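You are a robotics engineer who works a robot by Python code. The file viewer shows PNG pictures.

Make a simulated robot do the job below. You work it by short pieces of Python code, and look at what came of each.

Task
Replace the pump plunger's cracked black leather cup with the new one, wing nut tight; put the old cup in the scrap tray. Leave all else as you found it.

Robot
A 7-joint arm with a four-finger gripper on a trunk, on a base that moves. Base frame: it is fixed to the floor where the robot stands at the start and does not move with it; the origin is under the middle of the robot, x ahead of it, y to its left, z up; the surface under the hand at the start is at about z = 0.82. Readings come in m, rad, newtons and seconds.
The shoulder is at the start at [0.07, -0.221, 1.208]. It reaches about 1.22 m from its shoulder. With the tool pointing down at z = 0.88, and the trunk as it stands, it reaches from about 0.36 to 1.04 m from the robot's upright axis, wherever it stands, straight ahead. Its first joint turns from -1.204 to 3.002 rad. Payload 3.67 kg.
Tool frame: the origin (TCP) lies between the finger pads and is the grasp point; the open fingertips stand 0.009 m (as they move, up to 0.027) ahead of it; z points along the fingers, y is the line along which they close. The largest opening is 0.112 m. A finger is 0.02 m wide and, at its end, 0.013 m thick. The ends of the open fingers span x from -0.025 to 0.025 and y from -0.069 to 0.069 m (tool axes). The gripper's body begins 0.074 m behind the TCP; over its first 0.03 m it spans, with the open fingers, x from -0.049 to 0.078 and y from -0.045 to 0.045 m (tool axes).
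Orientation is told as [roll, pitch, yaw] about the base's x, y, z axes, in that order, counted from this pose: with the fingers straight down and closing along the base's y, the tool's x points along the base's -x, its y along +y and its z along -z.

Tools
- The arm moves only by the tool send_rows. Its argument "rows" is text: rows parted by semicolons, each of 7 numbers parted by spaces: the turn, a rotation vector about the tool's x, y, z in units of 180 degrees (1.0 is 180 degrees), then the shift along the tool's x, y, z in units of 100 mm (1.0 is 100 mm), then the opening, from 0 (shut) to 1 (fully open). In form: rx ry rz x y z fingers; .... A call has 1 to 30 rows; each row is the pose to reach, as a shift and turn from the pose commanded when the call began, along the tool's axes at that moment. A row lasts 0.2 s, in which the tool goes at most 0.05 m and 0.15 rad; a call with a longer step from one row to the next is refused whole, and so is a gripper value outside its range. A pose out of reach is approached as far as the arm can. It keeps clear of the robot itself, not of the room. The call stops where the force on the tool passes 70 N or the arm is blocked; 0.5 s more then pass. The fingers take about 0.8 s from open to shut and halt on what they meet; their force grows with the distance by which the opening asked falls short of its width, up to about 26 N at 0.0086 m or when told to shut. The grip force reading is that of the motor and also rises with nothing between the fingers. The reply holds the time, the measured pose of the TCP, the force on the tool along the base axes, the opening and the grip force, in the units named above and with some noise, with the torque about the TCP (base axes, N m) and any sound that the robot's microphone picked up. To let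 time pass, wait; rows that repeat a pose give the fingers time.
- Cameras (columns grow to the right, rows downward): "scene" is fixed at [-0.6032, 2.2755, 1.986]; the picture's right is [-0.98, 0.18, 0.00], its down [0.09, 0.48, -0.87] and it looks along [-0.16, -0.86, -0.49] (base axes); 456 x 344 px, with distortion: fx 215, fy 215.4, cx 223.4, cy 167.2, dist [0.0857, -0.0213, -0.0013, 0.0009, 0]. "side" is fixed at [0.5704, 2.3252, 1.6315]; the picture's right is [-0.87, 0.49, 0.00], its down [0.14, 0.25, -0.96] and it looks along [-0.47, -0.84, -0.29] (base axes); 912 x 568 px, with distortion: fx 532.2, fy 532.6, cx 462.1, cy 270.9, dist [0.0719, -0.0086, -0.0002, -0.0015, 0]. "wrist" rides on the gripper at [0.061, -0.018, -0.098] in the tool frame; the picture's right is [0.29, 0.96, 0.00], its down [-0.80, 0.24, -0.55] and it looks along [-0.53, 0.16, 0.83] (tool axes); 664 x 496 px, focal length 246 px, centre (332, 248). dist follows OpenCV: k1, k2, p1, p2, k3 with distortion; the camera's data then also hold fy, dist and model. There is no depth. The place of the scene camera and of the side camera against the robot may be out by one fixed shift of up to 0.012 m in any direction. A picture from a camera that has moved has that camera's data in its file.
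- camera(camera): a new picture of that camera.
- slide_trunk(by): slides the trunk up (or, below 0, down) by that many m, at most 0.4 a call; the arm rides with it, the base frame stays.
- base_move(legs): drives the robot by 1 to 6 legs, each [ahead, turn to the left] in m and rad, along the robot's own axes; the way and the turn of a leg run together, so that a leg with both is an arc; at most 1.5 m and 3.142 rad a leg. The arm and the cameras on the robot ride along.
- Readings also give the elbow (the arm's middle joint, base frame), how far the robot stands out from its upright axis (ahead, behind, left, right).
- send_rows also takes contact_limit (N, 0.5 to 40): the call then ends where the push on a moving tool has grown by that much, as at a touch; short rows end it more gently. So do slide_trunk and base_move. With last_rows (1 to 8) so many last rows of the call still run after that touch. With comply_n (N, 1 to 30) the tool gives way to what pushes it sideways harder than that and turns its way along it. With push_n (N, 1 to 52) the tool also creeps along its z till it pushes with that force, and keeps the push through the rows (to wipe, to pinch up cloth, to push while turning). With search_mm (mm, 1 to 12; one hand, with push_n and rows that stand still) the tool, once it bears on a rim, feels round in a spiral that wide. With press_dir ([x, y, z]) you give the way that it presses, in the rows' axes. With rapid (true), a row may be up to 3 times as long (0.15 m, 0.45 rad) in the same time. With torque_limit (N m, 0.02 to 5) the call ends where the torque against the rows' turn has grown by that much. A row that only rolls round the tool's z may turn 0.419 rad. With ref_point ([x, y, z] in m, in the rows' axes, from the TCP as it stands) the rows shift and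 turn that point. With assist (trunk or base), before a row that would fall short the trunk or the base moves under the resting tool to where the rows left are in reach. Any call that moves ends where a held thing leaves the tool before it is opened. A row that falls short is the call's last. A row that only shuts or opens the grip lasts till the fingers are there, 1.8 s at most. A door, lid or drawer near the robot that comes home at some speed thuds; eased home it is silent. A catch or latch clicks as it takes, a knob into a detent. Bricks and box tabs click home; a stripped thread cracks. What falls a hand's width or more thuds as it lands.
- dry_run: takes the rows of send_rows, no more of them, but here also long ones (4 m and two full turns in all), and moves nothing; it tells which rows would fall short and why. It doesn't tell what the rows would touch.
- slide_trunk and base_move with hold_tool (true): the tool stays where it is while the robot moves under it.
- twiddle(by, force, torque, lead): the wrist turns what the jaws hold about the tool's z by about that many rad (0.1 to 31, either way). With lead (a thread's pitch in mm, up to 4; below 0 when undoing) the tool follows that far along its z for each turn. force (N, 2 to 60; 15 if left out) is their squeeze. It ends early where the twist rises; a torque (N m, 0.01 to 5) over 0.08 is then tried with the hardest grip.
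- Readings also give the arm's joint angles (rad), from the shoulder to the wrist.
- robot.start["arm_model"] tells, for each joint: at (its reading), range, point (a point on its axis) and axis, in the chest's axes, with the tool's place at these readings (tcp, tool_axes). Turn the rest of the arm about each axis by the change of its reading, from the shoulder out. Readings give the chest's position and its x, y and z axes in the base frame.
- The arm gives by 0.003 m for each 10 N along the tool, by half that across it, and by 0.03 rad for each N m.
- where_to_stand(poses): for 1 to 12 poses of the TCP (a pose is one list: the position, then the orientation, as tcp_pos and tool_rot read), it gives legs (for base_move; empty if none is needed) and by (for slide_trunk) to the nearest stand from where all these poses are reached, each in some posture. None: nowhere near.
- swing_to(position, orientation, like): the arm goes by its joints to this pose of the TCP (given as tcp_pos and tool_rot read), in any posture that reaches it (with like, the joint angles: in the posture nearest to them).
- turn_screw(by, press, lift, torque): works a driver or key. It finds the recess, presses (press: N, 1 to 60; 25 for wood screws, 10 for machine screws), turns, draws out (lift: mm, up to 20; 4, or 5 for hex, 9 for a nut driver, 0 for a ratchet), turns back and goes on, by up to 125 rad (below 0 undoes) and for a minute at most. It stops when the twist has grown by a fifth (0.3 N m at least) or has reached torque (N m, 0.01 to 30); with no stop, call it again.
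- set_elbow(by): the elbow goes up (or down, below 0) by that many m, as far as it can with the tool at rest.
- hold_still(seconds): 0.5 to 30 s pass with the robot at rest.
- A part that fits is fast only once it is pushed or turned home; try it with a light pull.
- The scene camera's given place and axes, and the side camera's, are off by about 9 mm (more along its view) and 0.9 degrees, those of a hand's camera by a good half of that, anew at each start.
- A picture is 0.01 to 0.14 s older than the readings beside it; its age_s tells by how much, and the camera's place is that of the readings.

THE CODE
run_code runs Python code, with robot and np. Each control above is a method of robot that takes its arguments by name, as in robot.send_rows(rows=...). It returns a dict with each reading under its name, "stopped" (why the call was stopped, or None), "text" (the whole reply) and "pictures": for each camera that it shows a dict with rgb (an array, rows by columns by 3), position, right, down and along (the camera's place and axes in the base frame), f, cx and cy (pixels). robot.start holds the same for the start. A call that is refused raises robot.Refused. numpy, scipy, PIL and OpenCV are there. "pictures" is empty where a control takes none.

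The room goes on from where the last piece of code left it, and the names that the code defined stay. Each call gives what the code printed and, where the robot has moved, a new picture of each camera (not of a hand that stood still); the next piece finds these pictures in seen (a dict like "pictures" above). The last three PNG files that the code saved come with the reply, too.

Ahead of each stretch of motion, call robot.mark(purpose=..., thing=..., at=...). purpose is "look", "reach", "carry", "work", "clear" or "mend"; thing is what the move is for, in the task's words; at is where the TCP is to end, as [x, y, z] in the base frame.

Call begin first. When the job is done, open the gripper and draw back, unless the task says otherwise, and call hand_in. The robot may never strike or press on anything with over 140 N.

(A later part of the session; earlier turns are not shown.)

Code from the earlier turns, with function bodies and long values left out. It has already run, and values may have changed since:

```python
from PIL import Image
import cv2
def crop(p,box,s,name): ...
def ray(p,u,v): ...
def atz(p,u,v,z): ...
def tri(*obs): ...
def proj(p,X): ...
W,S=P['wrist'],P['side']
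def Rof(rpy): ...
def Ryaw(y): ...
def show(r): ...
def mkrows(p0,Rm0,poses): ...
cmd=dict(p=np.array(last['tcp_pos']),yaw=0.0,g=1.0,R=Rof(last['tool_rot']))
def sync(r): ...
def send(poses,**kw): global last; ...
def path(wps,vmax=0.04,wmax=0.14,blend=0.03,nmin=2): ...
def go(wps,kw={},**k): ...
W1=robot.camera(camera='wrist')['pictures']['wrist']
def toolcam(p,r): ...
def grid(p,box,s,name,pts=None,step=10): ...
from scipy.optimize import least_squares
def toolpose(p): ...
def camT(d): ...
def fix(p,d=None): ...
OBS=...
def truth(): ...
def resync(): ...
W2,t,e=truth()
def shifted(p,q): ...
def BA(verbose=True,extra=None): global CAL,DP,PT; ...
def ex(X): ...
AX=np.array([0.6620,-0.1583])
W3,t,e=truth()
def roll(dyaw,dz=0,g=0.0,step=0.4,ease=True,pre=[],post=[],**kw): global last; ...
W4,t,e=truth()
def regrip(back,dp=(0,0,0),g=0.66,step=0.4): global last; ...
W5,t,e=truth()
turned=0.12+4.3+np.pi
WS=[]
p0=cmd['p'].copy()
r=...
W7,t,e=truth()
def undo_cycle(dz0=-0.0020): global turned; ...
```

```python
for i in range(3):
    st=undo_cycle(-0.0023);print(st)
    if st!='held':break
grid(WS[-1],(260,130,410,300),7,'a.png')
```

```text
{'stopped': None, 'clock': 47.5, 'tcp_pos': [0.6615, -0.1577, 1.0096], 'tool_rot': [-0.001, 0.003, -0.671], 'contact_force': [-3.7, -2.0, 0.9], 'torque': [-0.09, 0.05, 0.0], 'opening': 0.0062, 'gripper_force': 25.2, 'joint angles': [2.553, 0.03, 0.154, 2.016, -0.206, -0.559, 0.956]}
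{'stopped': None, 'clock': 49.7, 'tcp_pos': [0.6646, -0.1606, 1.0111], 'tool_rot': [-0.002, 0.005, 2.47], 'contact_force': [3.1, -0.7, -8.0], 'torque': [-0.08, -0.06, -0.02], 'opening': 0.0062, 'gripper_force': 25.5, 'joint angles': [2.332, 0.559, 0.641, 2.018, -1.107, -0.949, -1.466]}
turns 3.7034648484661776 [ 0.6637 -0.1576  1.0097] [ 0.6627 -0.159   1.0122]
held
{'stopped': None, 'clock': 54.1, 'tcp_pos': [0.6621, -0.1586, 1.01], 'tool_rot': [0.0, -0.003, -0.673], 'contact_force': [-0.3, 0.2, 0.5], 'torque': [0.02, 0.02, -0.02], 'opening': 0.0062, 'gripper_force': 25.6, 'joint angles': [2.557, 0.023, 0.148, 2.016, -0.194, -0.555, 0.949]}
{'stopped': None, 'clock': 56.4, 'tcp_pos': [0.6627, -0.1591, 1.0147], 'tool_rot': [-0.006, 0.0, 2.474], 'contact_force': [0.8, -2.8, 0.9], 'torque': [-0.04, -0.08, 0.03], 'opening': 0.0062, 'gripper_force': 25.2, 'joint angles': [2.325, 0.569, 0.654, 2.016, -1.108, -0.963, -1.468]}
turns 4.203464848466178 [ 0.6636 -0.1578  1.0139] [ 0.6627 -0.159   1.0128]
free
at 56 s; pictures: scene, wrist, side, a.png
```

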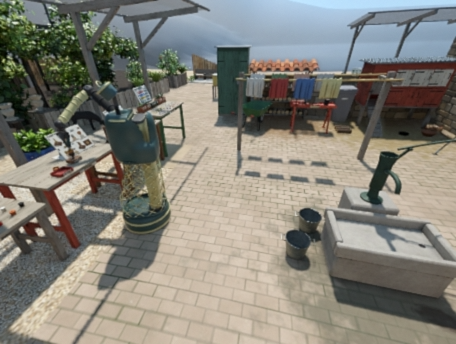

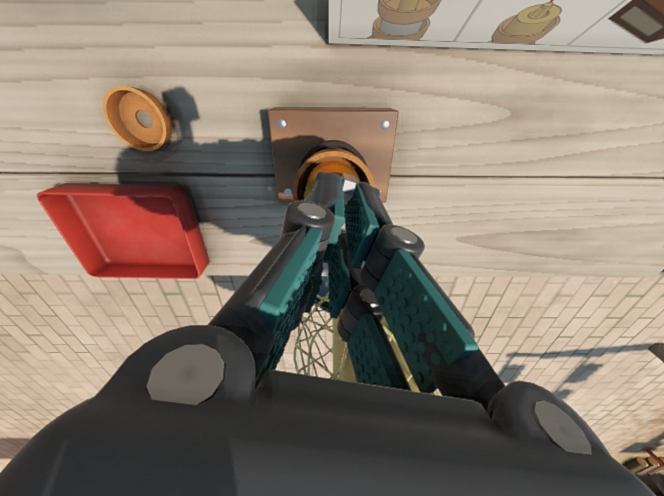

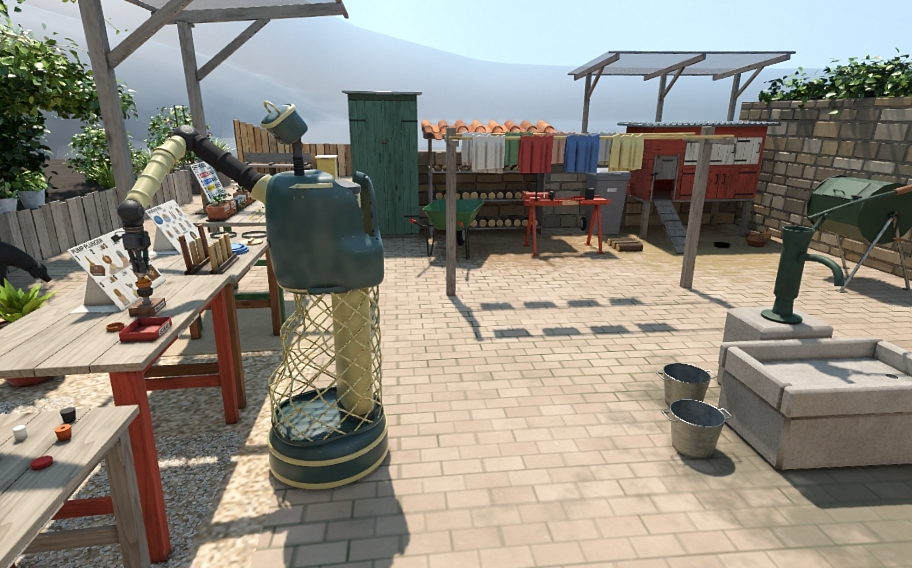

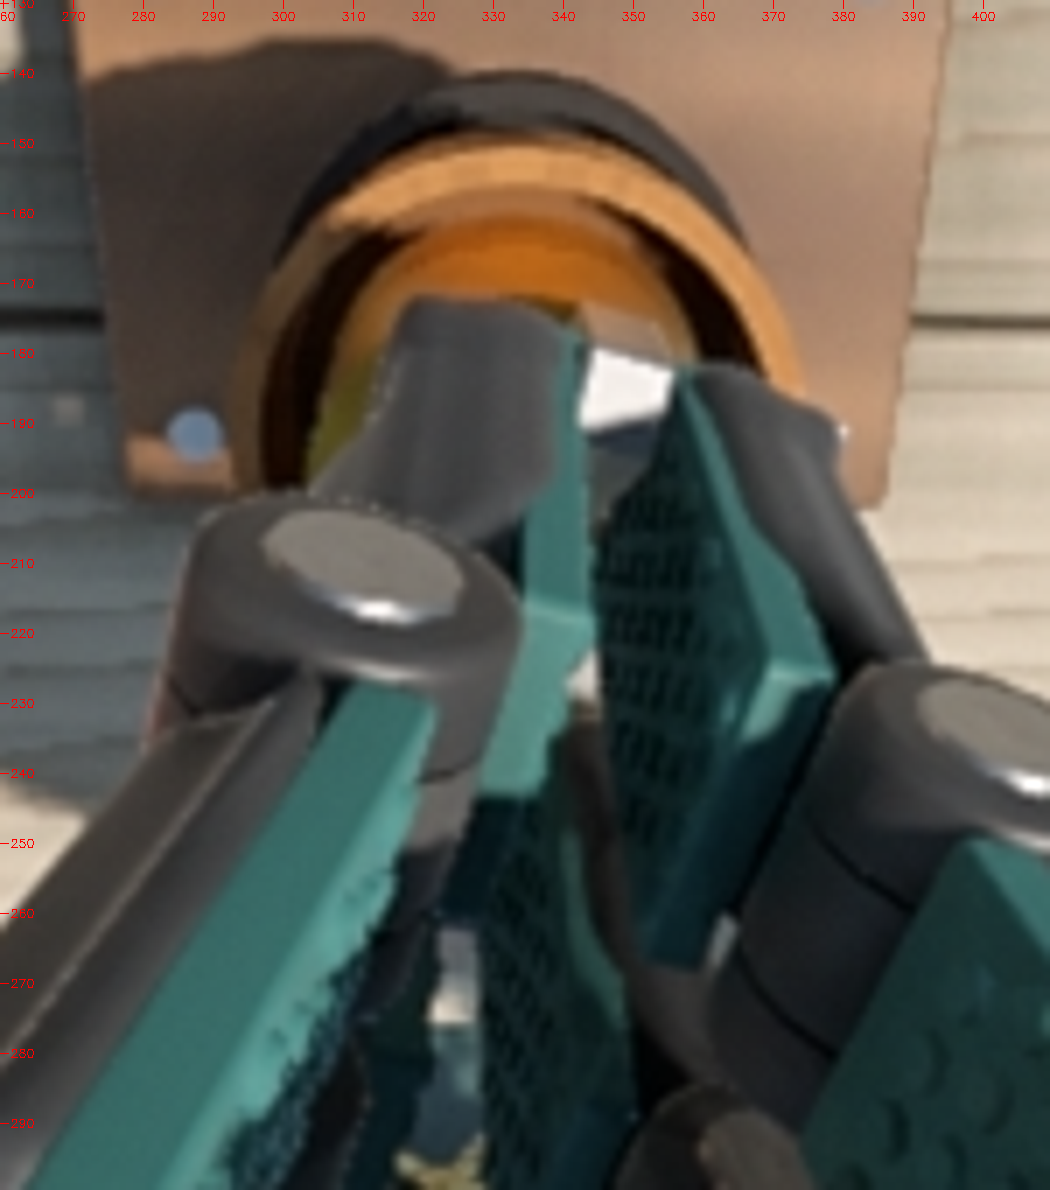

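```python
U=np.array([0.383,0.924]);N=np.array([0.924,-0.383])
def tb(u,n,z): return np.r_[AX+u*U+n*N,z]
WF=WS[-1]
YN=1.18;YP=-0.39
ps=path([((*cmd['p'][:2],1.05),cmd['yaw'],0),(tb(-0.17,-0.075,1.03),1.5,0),(tb(-0.23,-0.10,0.93),YN,0),(tb(-0.23,-0.10,0.882),YN,0)],blend=0.04)
print(len(ps),ps[:4])
print(robot.dry_run(rows=mkrows(cmd['p'],cmd['R'],[(p,Ryaw(y),g) for p,y,g in ps]))['text'])
```

```text
14 [(array([ 0.6627, -0.159 ,  1.0279]), np.float64(2.476), 0.0), (array([ 0.652 , -0.1691,  1.0455]), np.float64(2.39901760219655), 0.0), (array([ 0.6338, -0.1863,  1.0457]), np.float64(2.2669279811306313), 0.0), (array([ 0.6155, -0.2036,  1.043 ]), np.float64(2.134838359490451), 0.0)]
every row is in reach
at 56 s; pictures: scene, wrist, side
```

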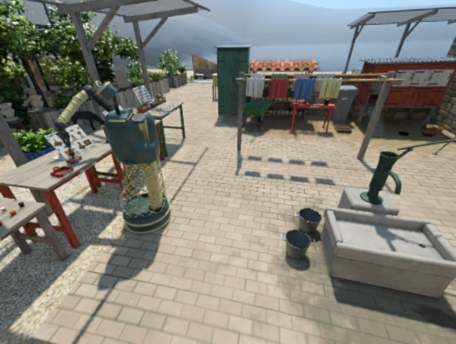

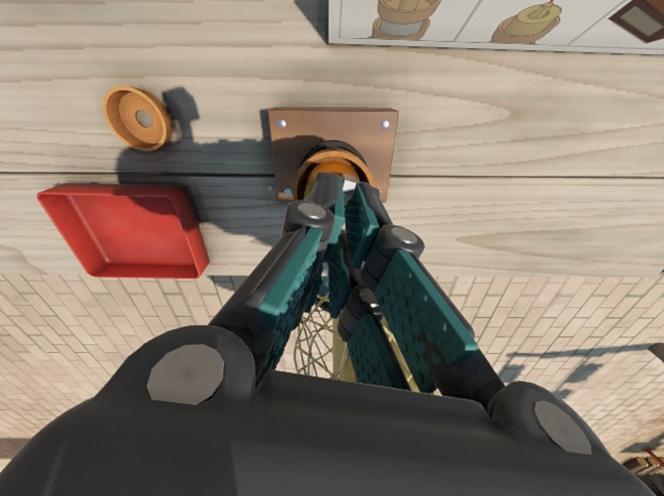

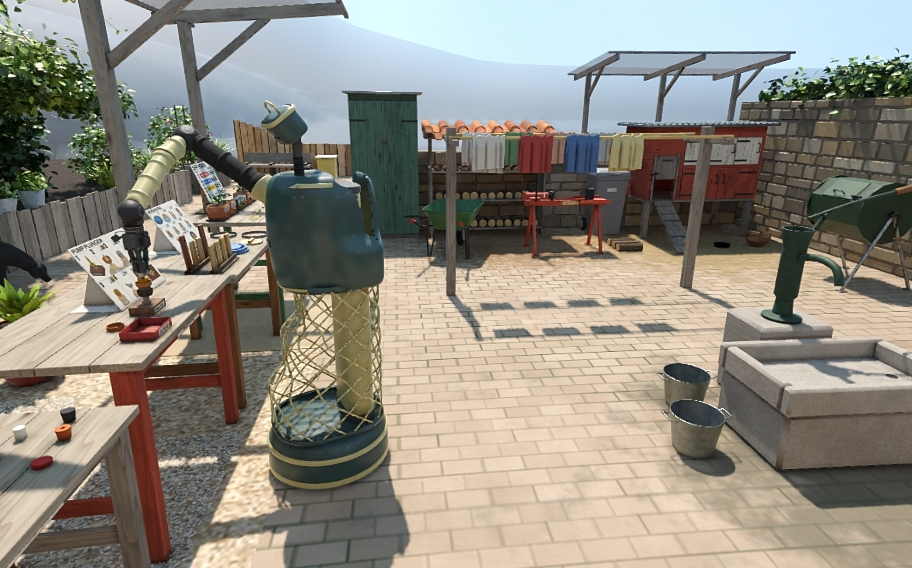

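```python
for u,v in[(20,173),(600,178)]:
    q=atz(fix(WF),u,v,.82);print('plank gap u,n',(q[:2]-AX)@U,(q[:2]-AX)@N)
robot.mark(purpose='carry',thing='wing nut',at=tb(-0.23,-0.10,0.866).tolist())
p0=cmd['p'].copy();yw=cmd['yaw']
pre=[(p0+[0,0,dz],yw,0) for dz in(0.004,0.012)]
cmd['p']=pre[-1][0]
ps=path([((*p0[:2],1.055),yw,0),(tb(-0.17,-0.075,1.03),1.5,0),(tb(-0.23,-0.10,0.93),YN,0),(tb(-0.23,-0.10,0.882),YN,0)],blend=0.04)
cmd['p']=p0
r=send(pre+ps);show(r)
WN0,t,e=truth();print(t,e)
def down(z,lim=3,step=0.003,xy=None):
    p0=cmd['p'].copy();n=max(1,int(np.ceil(abs(p0[2]-z)/step)));q=np.r_[p0[:2] if xy is None else xy,z];yw=cmd['yaw']
    r=send([(p0+(q-p0)*(i+1)/n,yw,cmd['g']) for i in range(n)],contact_limit=lim)
    if r['stopped']:
        zt=(r['tcp_pos'][2]+truth()[1][2])/2
        k=np.clip((zt-p0[2])/(q[2]-p0[2]),0,1);cmd['p']=np.r_[(p0+(q-p0)*k)[:2],zt];cmd['yaw']=yw;cmd['R']=Ryaw(yw)
    show(r);return r
r=down(0.855,step=0.004)
WN1,t,e=truth();print(t,e,cmd['p'])
grid(WN1,(260,130,410,300),7,'a.png')
```

```text
plank gap u,n 0.36361134899384023 -0.025843704192048914
plank gap u,n -0.3183250763650298 -0.022867473959528796
{'stopped': None, 'clock': 60.2, 'tcp_pos': [0.4813, -0.3309, 0.8822], 'tool_rot': [0.001, -0.001, 1.18], 'contact_force': [-0.1, 0.1, 0.0], 'torque': [0.01, 0.02, -0.01], 'opening': 0.0062, 'gripper_force': 25.5, 'joint angles': [2.501, 0.661, 0.038, 2.389, -1.548, -0.543, -0.038]}
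[ 0.4813 -0.3285  0.8799] [ 0.001  -0.002   1.1788]
{'stopped': "stopped in row 6: the force on the tool changed by as much as was asked; the commanded pose now lies on the row's line, as far along as the tool got", 'clock': 62.0, 'tcp_pos': [0.4801, -0.3301, 0.8643], 'tool_rot': [0.001, -0.002, 1.174], 'contact_force': [-0.3, 1.0, 1.2], 'torque': [-0.02, -0.02, 0.02], 'opening': 0.0062, 'gripper_force': 24.9, 'joint angles': [2.454, 0.665, 0.042, 2.379, -1.613, -0.527, 0.021]}
[ 0.4822 -0.3293  0.8636] [ 0.0029 -0.0037  1.1702] [ 0.4815 -0.3325  0.8639]
at 62 s; pictures: scene, wrist, side, a.png
```

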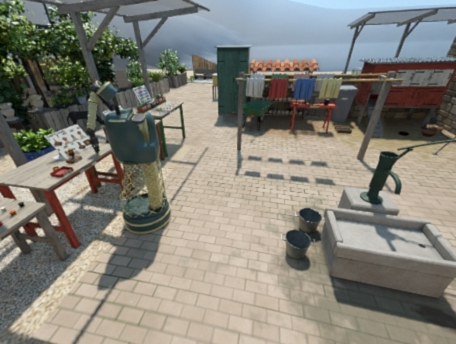

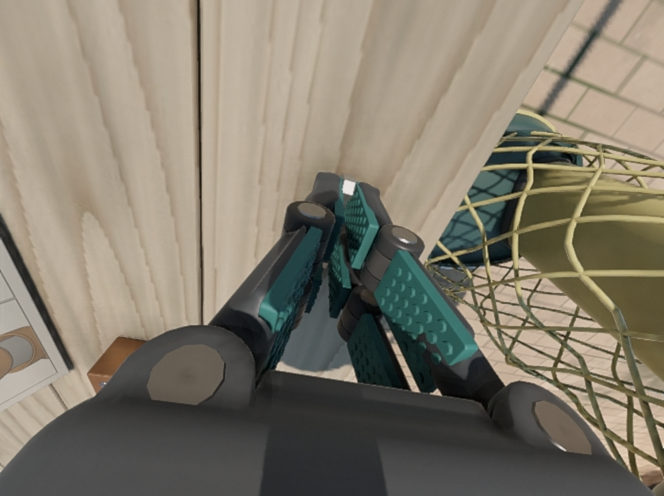

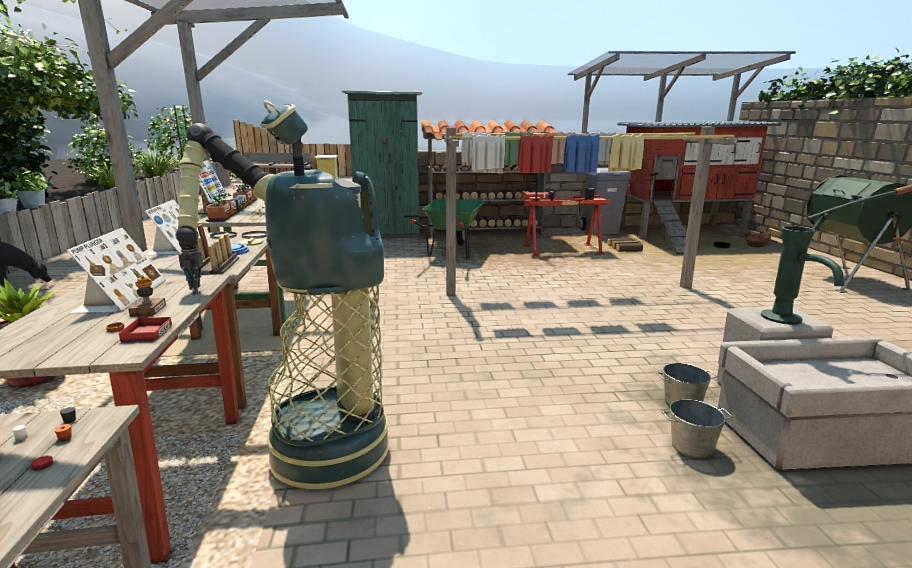

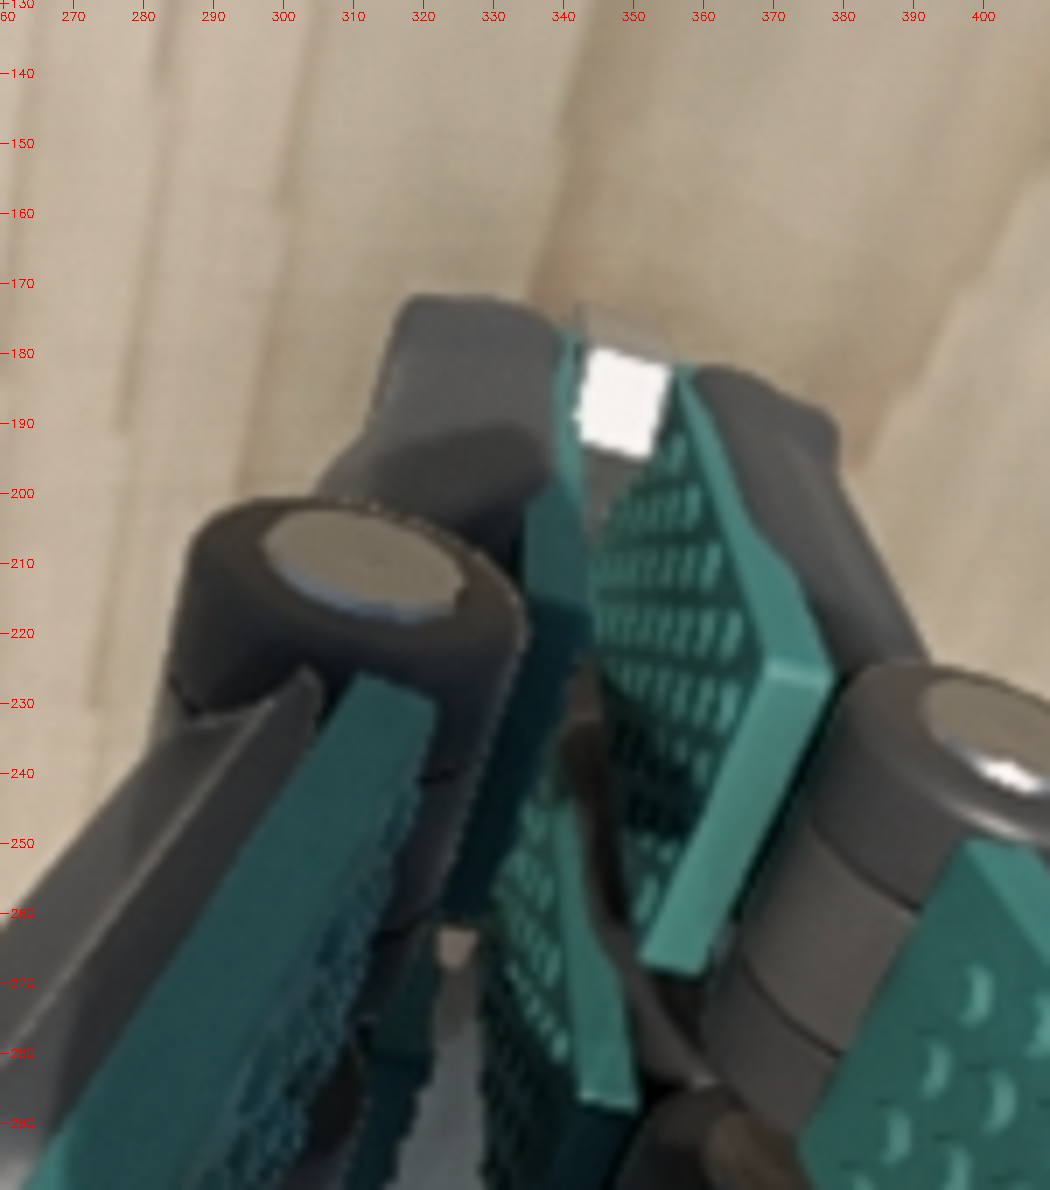

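```python
NUT=dict(p=cmd['p'].copy(),true=np.array([0.4813,-0.3298,0.864]),yaw=YN)
def circ(c,r,z,n=360):
    a=np.linspace(0,2*np.pi,n,endpoint=False);return np.c_[c[0]+r*np.cos(a),c[1]+r*np.sin(a),np.full(n,z)]
def fitext(F,ext,c=None,z=None,x0=(0.025,0.94)):
    """ext: left,right,top,bottom pixel extremes (None allowed)"""
    def unpack(x): return (AX if c is None else c) if z is None else x[1:3], x[0], (x[1] if z is None else z)
    def res(x):
        q=proj(F,circ(*unpack(x)));m=[q[:,0].min(),q[:,0].max(),q[:,1].min(),q[:,1].max()]
        return [a-b for a,b in zip(m,ext) if b is not None]
    s=least_squares(res,x0,x_scale=.001);return s.x,s.fun
F1=shifted(fix(W1),DP[1]);F2=shifted(fix(W2),DP[2])
print('follower top',fitext(F1,(302.2,355.2,170.7,221.5)))
print('cup rim out',fitext(F1,(293,364.7,153.3,222.7)))
print('cup rim in',fitext(F1,(296.7,360.5,158.5,None)))
print('hub',fitext(F1,(312.7,344.3,188.7,None)), 'hole',fitext(F1,(320.1,336.7,197.3,213.3)))
F0=shifted(fix(W),DP[0])
pts=np.vstack([proj(F0,circ(AX,r,z,60)) for r,z in[(0.0315,0.94),(0.0205,0.958),(0.0315,0.905)]])
grid(W,(375,200,445,275),13,'a.png',pts)
SS=np.mean([robot.camera(camera='side')['pictures']['side']['rgb'].astype(float) for i in range(8)],0).astype(np.uint8)
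Sx=dict(S,rgb=SS)
zs=np.arange(0.82,0.98,0.01);pp=proj(S,[(*AX,z) for z in zs]);print(np.c_[zs,pp])
grid(Sx,(120,265,175,325),17,'b.png',pp,step=5)
grid(WF,(90,70,200,170),9,'c.png')
```

```text
follower top (array([0.0199, 0.9595]), array([-0.351 , -0.0724,  0.1384, -0.1579]))
cup rim out (array([0.0285, 0.9453]), array([-0.4199, -0.3074,  0.0538, -0.0665]))
cup rim in (array([0.0252, 0.9467]), array([-0.1018, -0.1034, -0.0008]))
hub (array([0.0112, 0.9712]), array([-0.0131, -0.0133, -0.0001])) hole (array([0.0059, 0.9738]), array([-0.0555,  0.2358,  0.1541, -0.1594]))
[[  0.82   151.7426 308.8794]
 [  0.83   151.3373 306.6249]
 [  0.84   150.9302 304.3645]
 [  0.85   150.5212 302.0983]
 [  0.86   150.1104 299.8262]
 [  0.87   149.6978 297.5482]
 [  0.88   149.2833 295.2642]
 [  0.89   148.867  292.9741]
 [  0.9    148.4488 290.678 ]
 [  0.91   148.0287 288.3758]
 [  0.92   147.6067 286.0675]
 [  0.93   147.1828 283.753 ]
 [  0.94   146.7569 281.4322]
 [  0.95   146.3292 279.1052]
 [  0.96   145.8994 276.7719]
 [  0.97   145.4677 274.4322]
 [  0.98   145.034  272.0861]]
at 62 s; pictures: a.png, b.png, c.png
```

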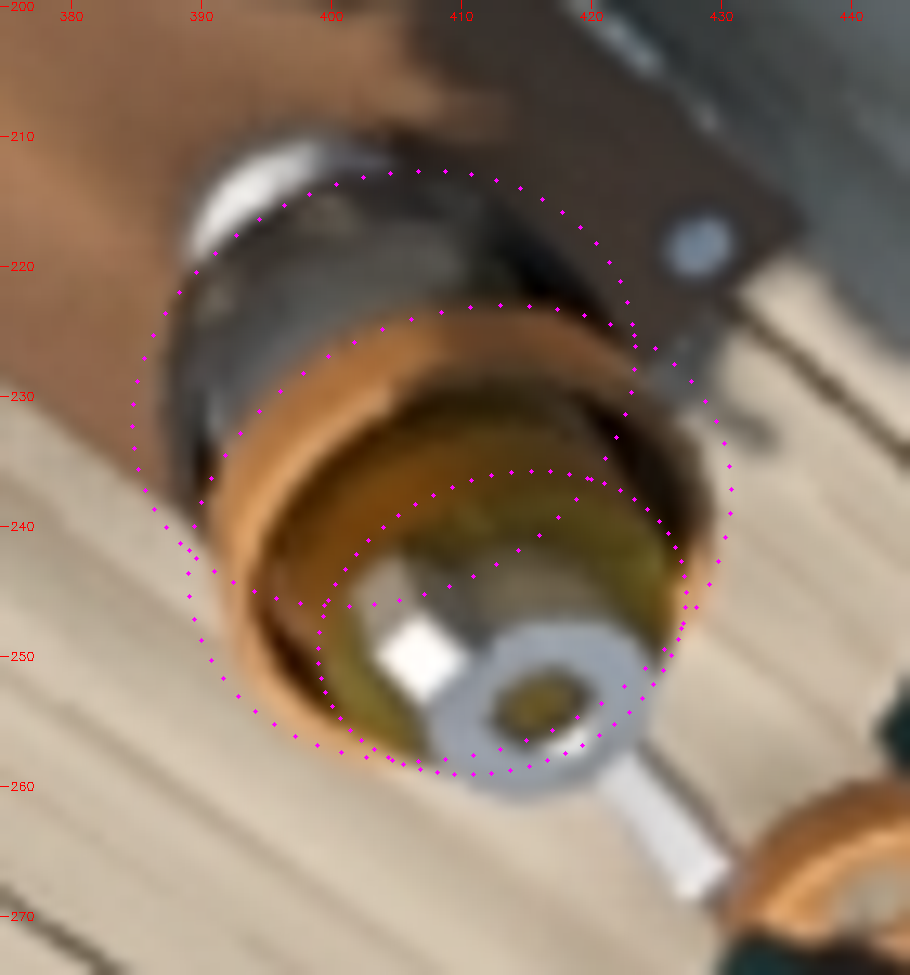

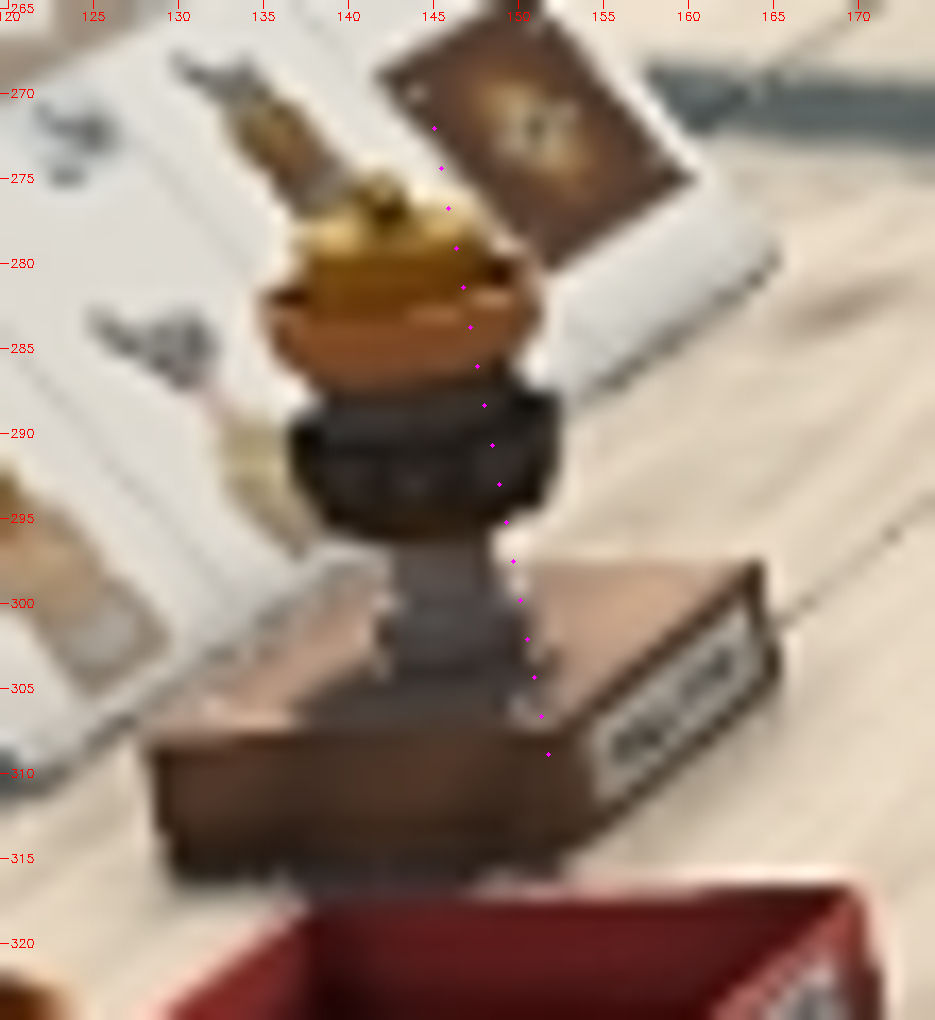

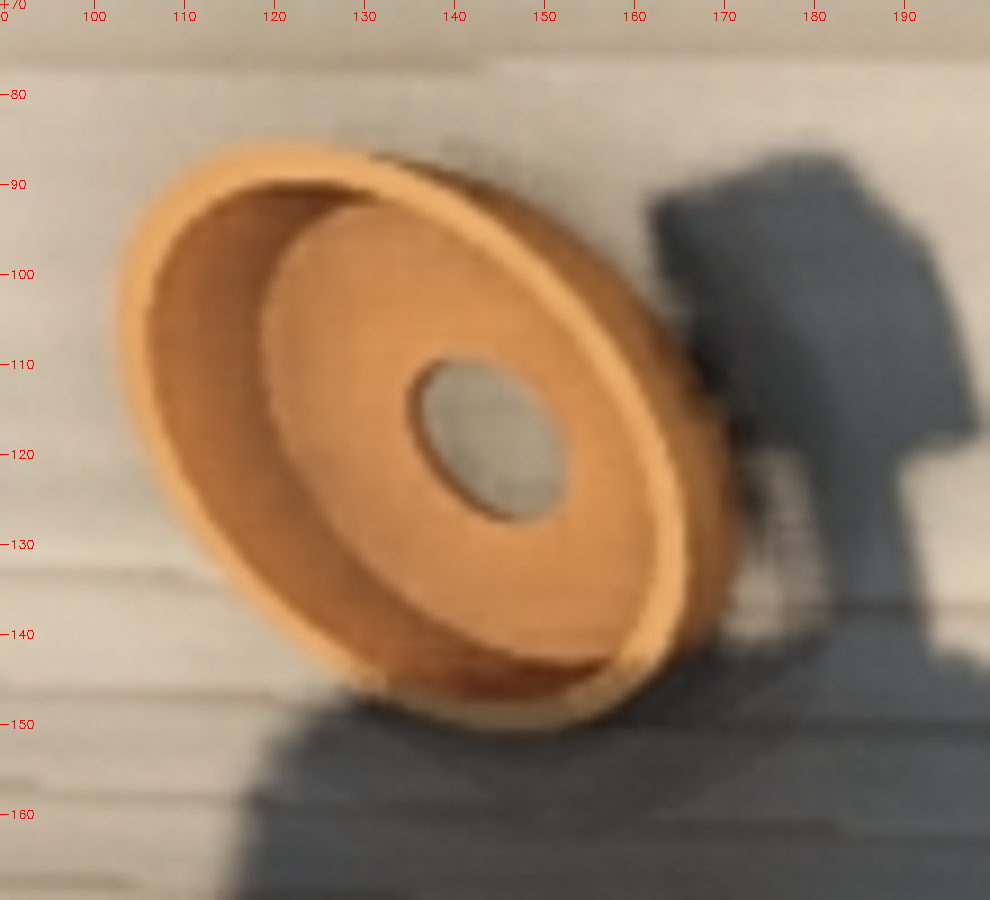

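```python
robot.mark(purpose='clear',thing='wing nut',at=[*cmd['p'][:2],0.91])
p0=cmd['p'].copy()
r=send([(p0,YN,0.22)]);show(r)
WN2,t,e=truth();print(t,e)
AXc=AX+[0,-0.0006]
robot.mark(purpose='reach',thing='brass follower',at=[*AX,0.974])
r=go([((*p0[:2],0.93),YN,0.24),(tb(-0.10,-0.04,1.03),0.2,0.5),((*AXc,1.03),YP,0.55),((*AXc,0.974),YP,0.55)],blend=0.035)
WA,t,e=truth();print(t,e)
FA=fix(WA)
grid(WA,(260,130,420,300),6,'a.png',np.vstack([proj(FA,circ(AX,r_,z,40)) for r_,z in[(0.02,0.9595),(0.0285,0.9453)]]))
grid(WN2,(260,130,420,300),6,'b.png')
```

```text
{'stopped': None, 'clock': 62.5, 'tcp_pos': [0.4806, -0.3317, 0.8646], 'tool_rot': [0.001, -0.002, 1.174], 'contact_force': [0.5, 0.4, -0.2], 'torque': [0.01, 0.0, -0.03], 'opening': 0.025, 'gripper_force': 0.0, 'joint angles': [2.457, 0.665, 0.042, 2.379, -1.609, -0.527, 0.017]}
[ 0.4819 -0.3304  0.8646] [ 0.0025 -0.0029  1.1703]
{'stopped': None, 'clock': 66.1, 'tcp_pos': [0.6626, -0.1579, 0.9763], 'tool_rot': [0.001, 0.004, -0.391], 'contact_force': [0.5, 0.9, -0.6], 'torque': [0.01, -0.02, -0.01], 'opening': 0.0617, 'gripper_force': 0.0, 'joint angles': [2.457, 0.197, 0.279, 2.016, -0.623, -0.579, 1.035]}
[ 0.662  -0.1578  0.9755] [-0.0002  0.0009 -0.3922]
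at 66 s; pictures: scene, wrist, side, a.png, b.png
```

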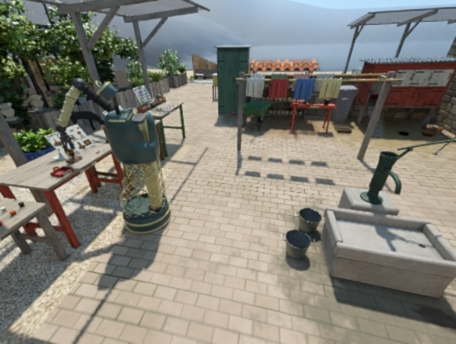

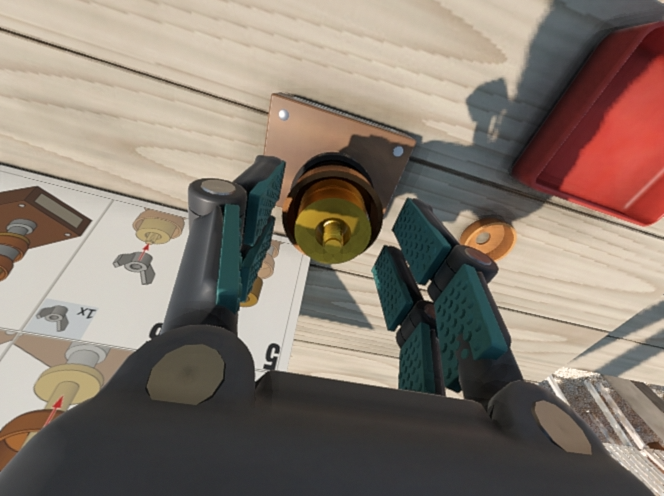

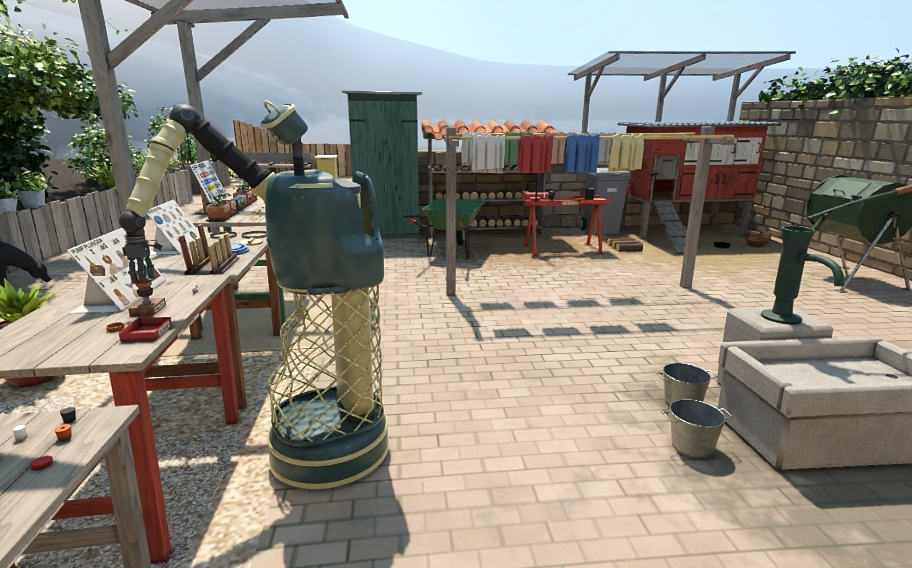

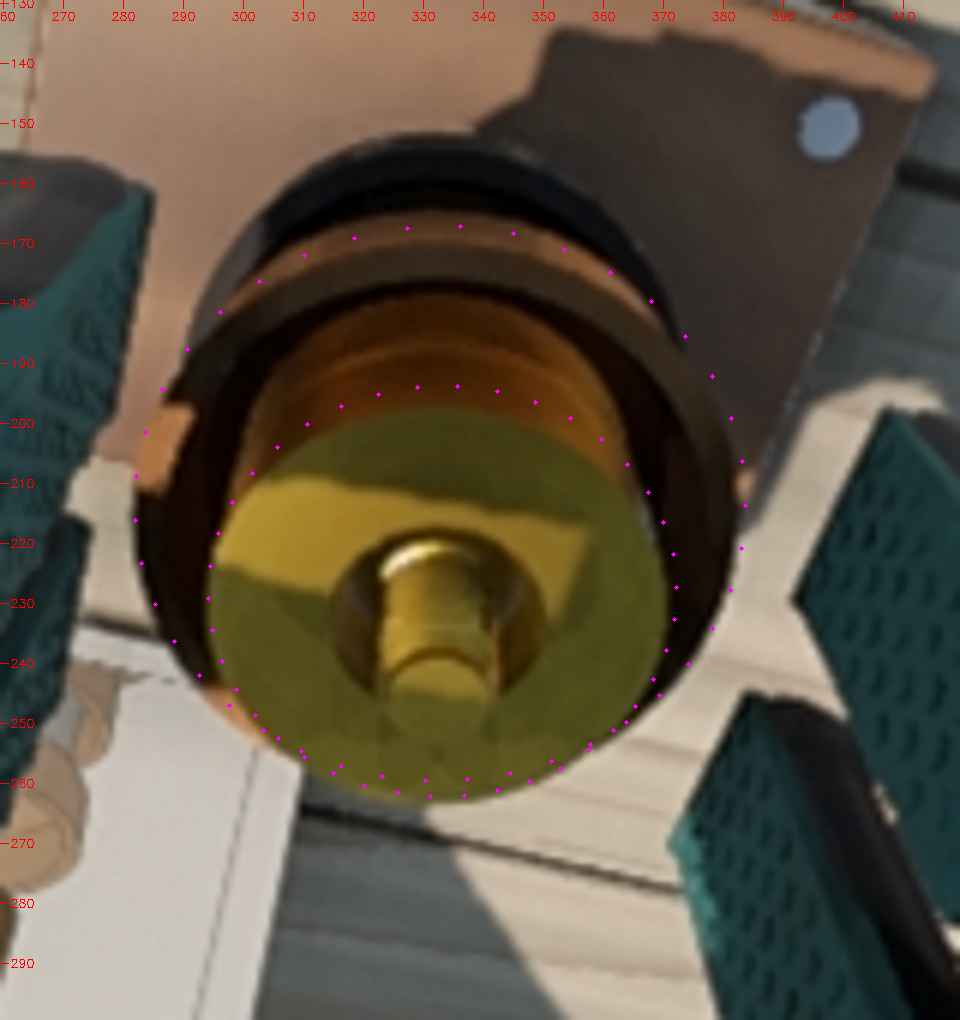

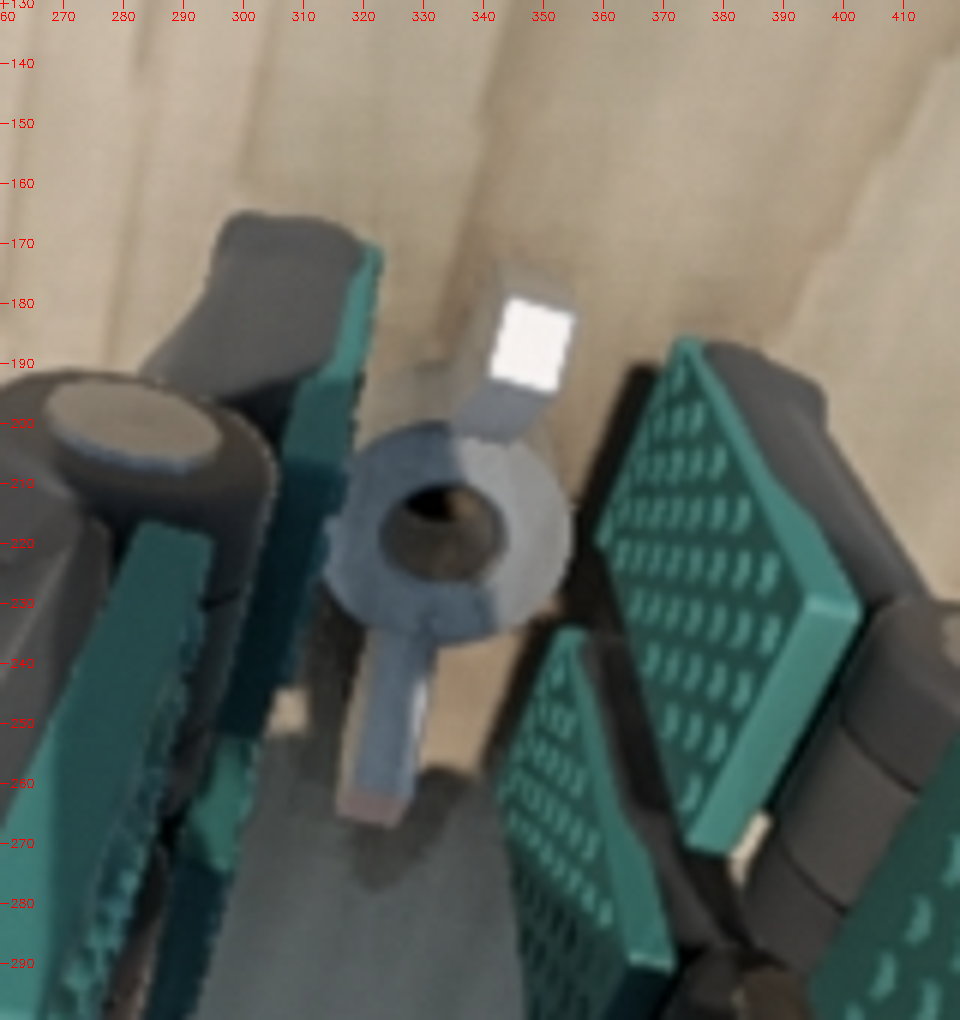

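```python
def montage(items,name,h=10,s=10,cols=5):
    tiles=[]
    for lab,p,(u,v) in items:
        u0,v0=int(round(u)),int(round(v))
        im=np.array(Image.fromarray(p['rgb']).crop((u0-h,v0-h,u0+h+1,v0+h+1)).resize(((2*h+1)*s,)*2,Image.BICUBIC))
        c=int((h+.5)*s)
        for k in range(-h,h+1,2): 
            cv2.line(im,(c+k*s,0),(c+k*s,6 if k else 14),(255,0,0),1);cv2.line(im,(0,c+k*s),(6 if k else 14,c+k*s),(255,0,0),1)
        cv2.circle(im,(c,c),1,(255,0,255),-1)
        cv2.putText(im,'%s %d,%d'%(lab,u0,v0),(14,im.shape[0]-6),0,.5,(0,255,0),1);tiles.append(im)
    while len(tiles)%cols: tiles.append(np.zeros_like(tiles[0]))
    Image.fromarray(np.vstack([np.hstack(tiles[i:i+cols]) for i in range(0,len(tiles),cols)])).save(name)
items=[]
for nm,p in dict(W4=W4,WF=WF,W5=W5,WA=WA,W3=W3).items():
    for k in('sNL','sNR','sFL','sFR'):
        items.append((nm+k,p,proj(fix(p),PT[k])[0]))
montage(items,'a.png',cols=4)
grid(WA,(450,200,530,275),11,'b.png')
```

```text
at 66 s; pictures: a.png, b.png
```

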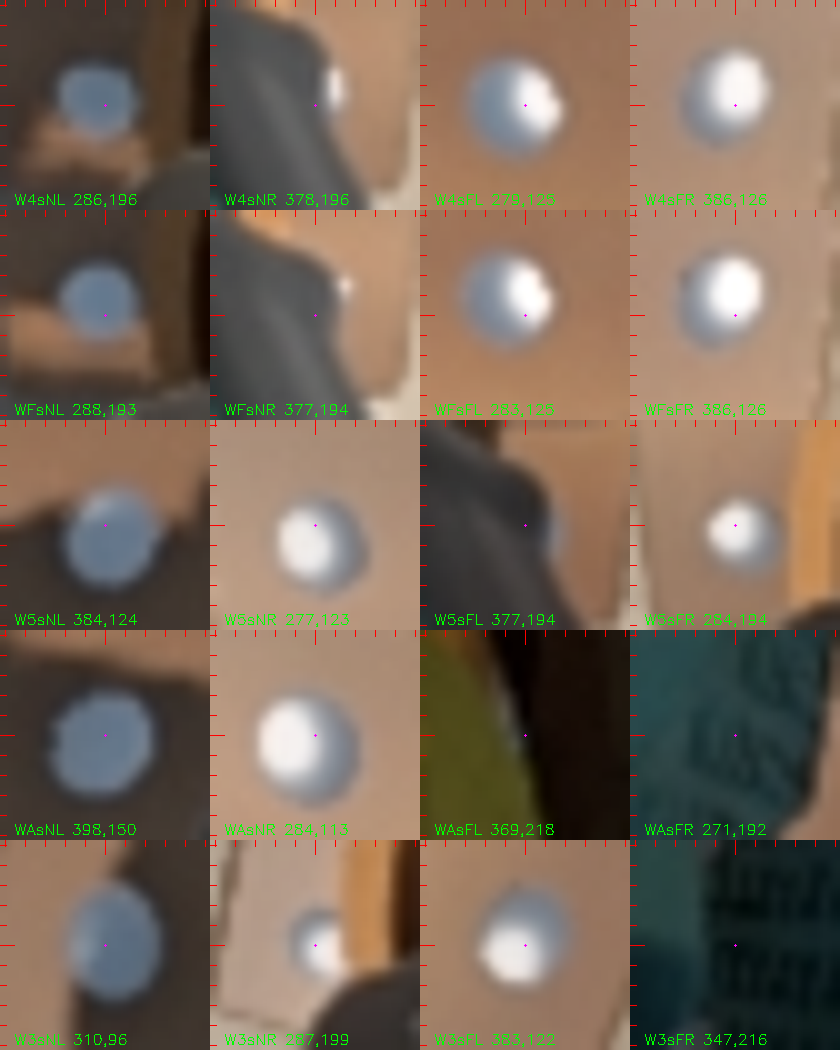

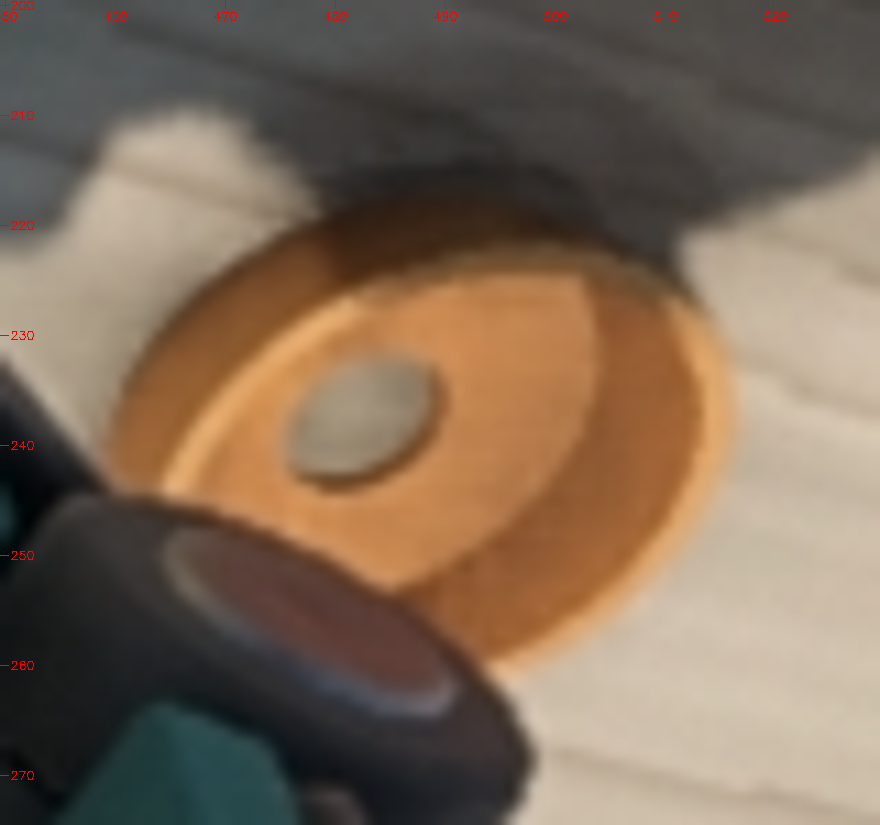

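```python
OBS['sNL']+=[(W4,285.3,195.5),(WF,287.4,191.7),(W5,384.6,125.1),(WA,397.7,150.8),(W3,310.9,95.6)]
OBS['sFL']+=[(W4,277.9,125.2),(WF,281.3,124.5),(W3,382.9,121)]
OBS['sFR']+=[(W4,385,124.3),(WF,383.6,124.7),(W5,284.8,195)]
OBS['sNR']+=[(W5,277.8,125),(WA,283.4,114.4)]
OBS['newhole']=[(WF,143.6,118.5),(WA,482.5,238.0),(W,440.9,268.8)]
s=BA(extra=ex)
print('base centre',(PT['sNR']+PT['sFL'])/2)
TCc=camT(CAL)
def circT(c,r,n=360):
    a=np.linspace(0,2*np.pi,n,endpoint=False);return np.c_[c[0]+r*np.cos(a),c[1]+r*np.sin(a),np.full(n,c[2])]
def fitT(ext,r=None,z=None):
    """circle in the tool frame from pixel extremes; give r or z"""
    def un(x): return ([x[0],x[1],x[2]],r) if z is None else ([x[0],x[1],z],x[2])
    def res(x):
        q=proj(TCc,circT(*un(x)));m=[q[:,0].min(),q[:,0].max(),q[:,1].min(),q[:,1].max()]
        return [a-b for a,b in zip(m,ext) if b is not None]
    s=least_squares(res,[0,0,.02],x_scale=.001);return s.x,s.fun
print('follower in tool',fitT((294.3,370.7,197.3,263),r=0.02),fitT((294.3,370.7,197.3,263),z=0.016))
print('cup rim in tool',fitT((281.8,383,170,None),r=0.0285))
```

```text
cal [-0.0024 -0.0022  0.0033 -0.0089  0.0051  0.0021] sd [0.0003 0.0003 0.0008 0.0015 0.0025 0.0014] fing [ 0.0089  0.0008  0.0227  0.0006 -0.0003] rms 0.5082800590609887
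[[-0.      0.0002  0.      0.0003 -0.0001  0.0003]
 [-0.     -0.0007 -0.     -0.0004  0.      0.0007]
 [ 0.0009  0.0009  0.      0.0005 -0.0005 -0.0001]
 [-0.0003 -0.0002 -0.0003 -0.0002  0.0002 -0.0004]
 [-0.0002 -0.0006  0.0007 -0.0002  0.0002  0.0002]
 [-0.0003  0.0001  0.0001  0.      0.0002  0.0002]
 [ 0.0001  0.0004 -0.0006 -0.      0.0001 -0.0004]
 [-0.0001 -0.      0.0001 -0.      0.     -0.    ]]
hub [ 0.6624 -0.1578  0.9743] [0.0003 0.0004 0.0011]
sNL [ 0.6504 -0.1014  0.855 ] [0.0003 0.0005 0.0016]
sNR [ 0.6144 -0.19    0.855 ] [0.0004 0.0004 0.0016]
cNL [ 0.6445 -0.0867  0.8527] [0.0004 0.0006 0.0022]
cNR [ 0.6003 -0.1959  0.8539] [0.0006 0.0005 0.0018]
wA [ 0.6545 -0.1766  0.9886] [0.0006 0.003  0.0045]
sFL [ 0.711  -0.1263  0.855 ] [0.0004 0.0004 0.0016]
cFL [ 0.7243 -0.1195  0.8596] [0.0022 0.001  0.0095]
wAo [ 0.6525 -0.1825  0.9847] [0.0004 0.0008 0.0014]
wBo [ 0.6722 -0.1332  0.9847] [0.0003 0.0005 0.0014]
sFR [ 0.6754 -0.215   0.8549] [0.0003 0.0005 0.0016]
newhole [0.7667 0.0098 0.8228] [0.0011 0.0017 0.0028]
base centre [ 0.6627 -0.1582  0.855 ]
follower in tool (array([-0.0028, -0.0001,  0.0184]), array([ 0.2185, -0.2188, -0.2313,  0.2742])) (array([-0.0015, -0.0005,  0.0196]), array([ 0.2185, -0.2188, -0.2313,  0.2742]))
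cup rim in tool (array([-0.0017, -0.0003,  0.0304]), array([0., 0., 0.]))
at 66 s; pictures: none, as the robot has not moved
```

```python
AX=np.array([0.6626,-0.1580])
print('rod tip',proj(TCc,[(0,0,z) for z in(0.0035,0.016,0.03)]))
robot.mark(purpose='reach',thing='brass follower',at=[*AX,0.974])
q=np.r_[cmd['p'][:2]+0.0009*N,0.9725]
r=send([(q,YP,0.45),(q,YP,0)]);show(r)
WB,t,e=truth();print(t,e)
G=dict(fol=dict(cmd=q.copy(),true=(t+r['tcp_pos'])/2,pic=WB))
grid(WB,(260,130,420,300),6,'a.png')
```

```text
rod tip [[334.8469 243.8647]
 [334.3765 230.8234]
 [333.9341 218.5584]]
{'stopped': None, 'clock': 67.2, 'tcp_pos': [0.6622, -0.1592, 0.9744], 'tool_rot': [0.002, 0.004, -0.391], 'contact_force': [-1.4, 1.4, 3.7], 'torque': [0.0, 0.02, -0.04], 'opening': 0.0366, 'gripper_force': 26.0, 'joint angles': [2.456, 0.197, 0.278, 2.014, -0.621, -0.579, 1.031]}
[ 0.6626 -0.1584  0.9736] [-0.0003  0.0013 -0.3916]
at 67 s; pictures: scene, wrist, side, a.png
```

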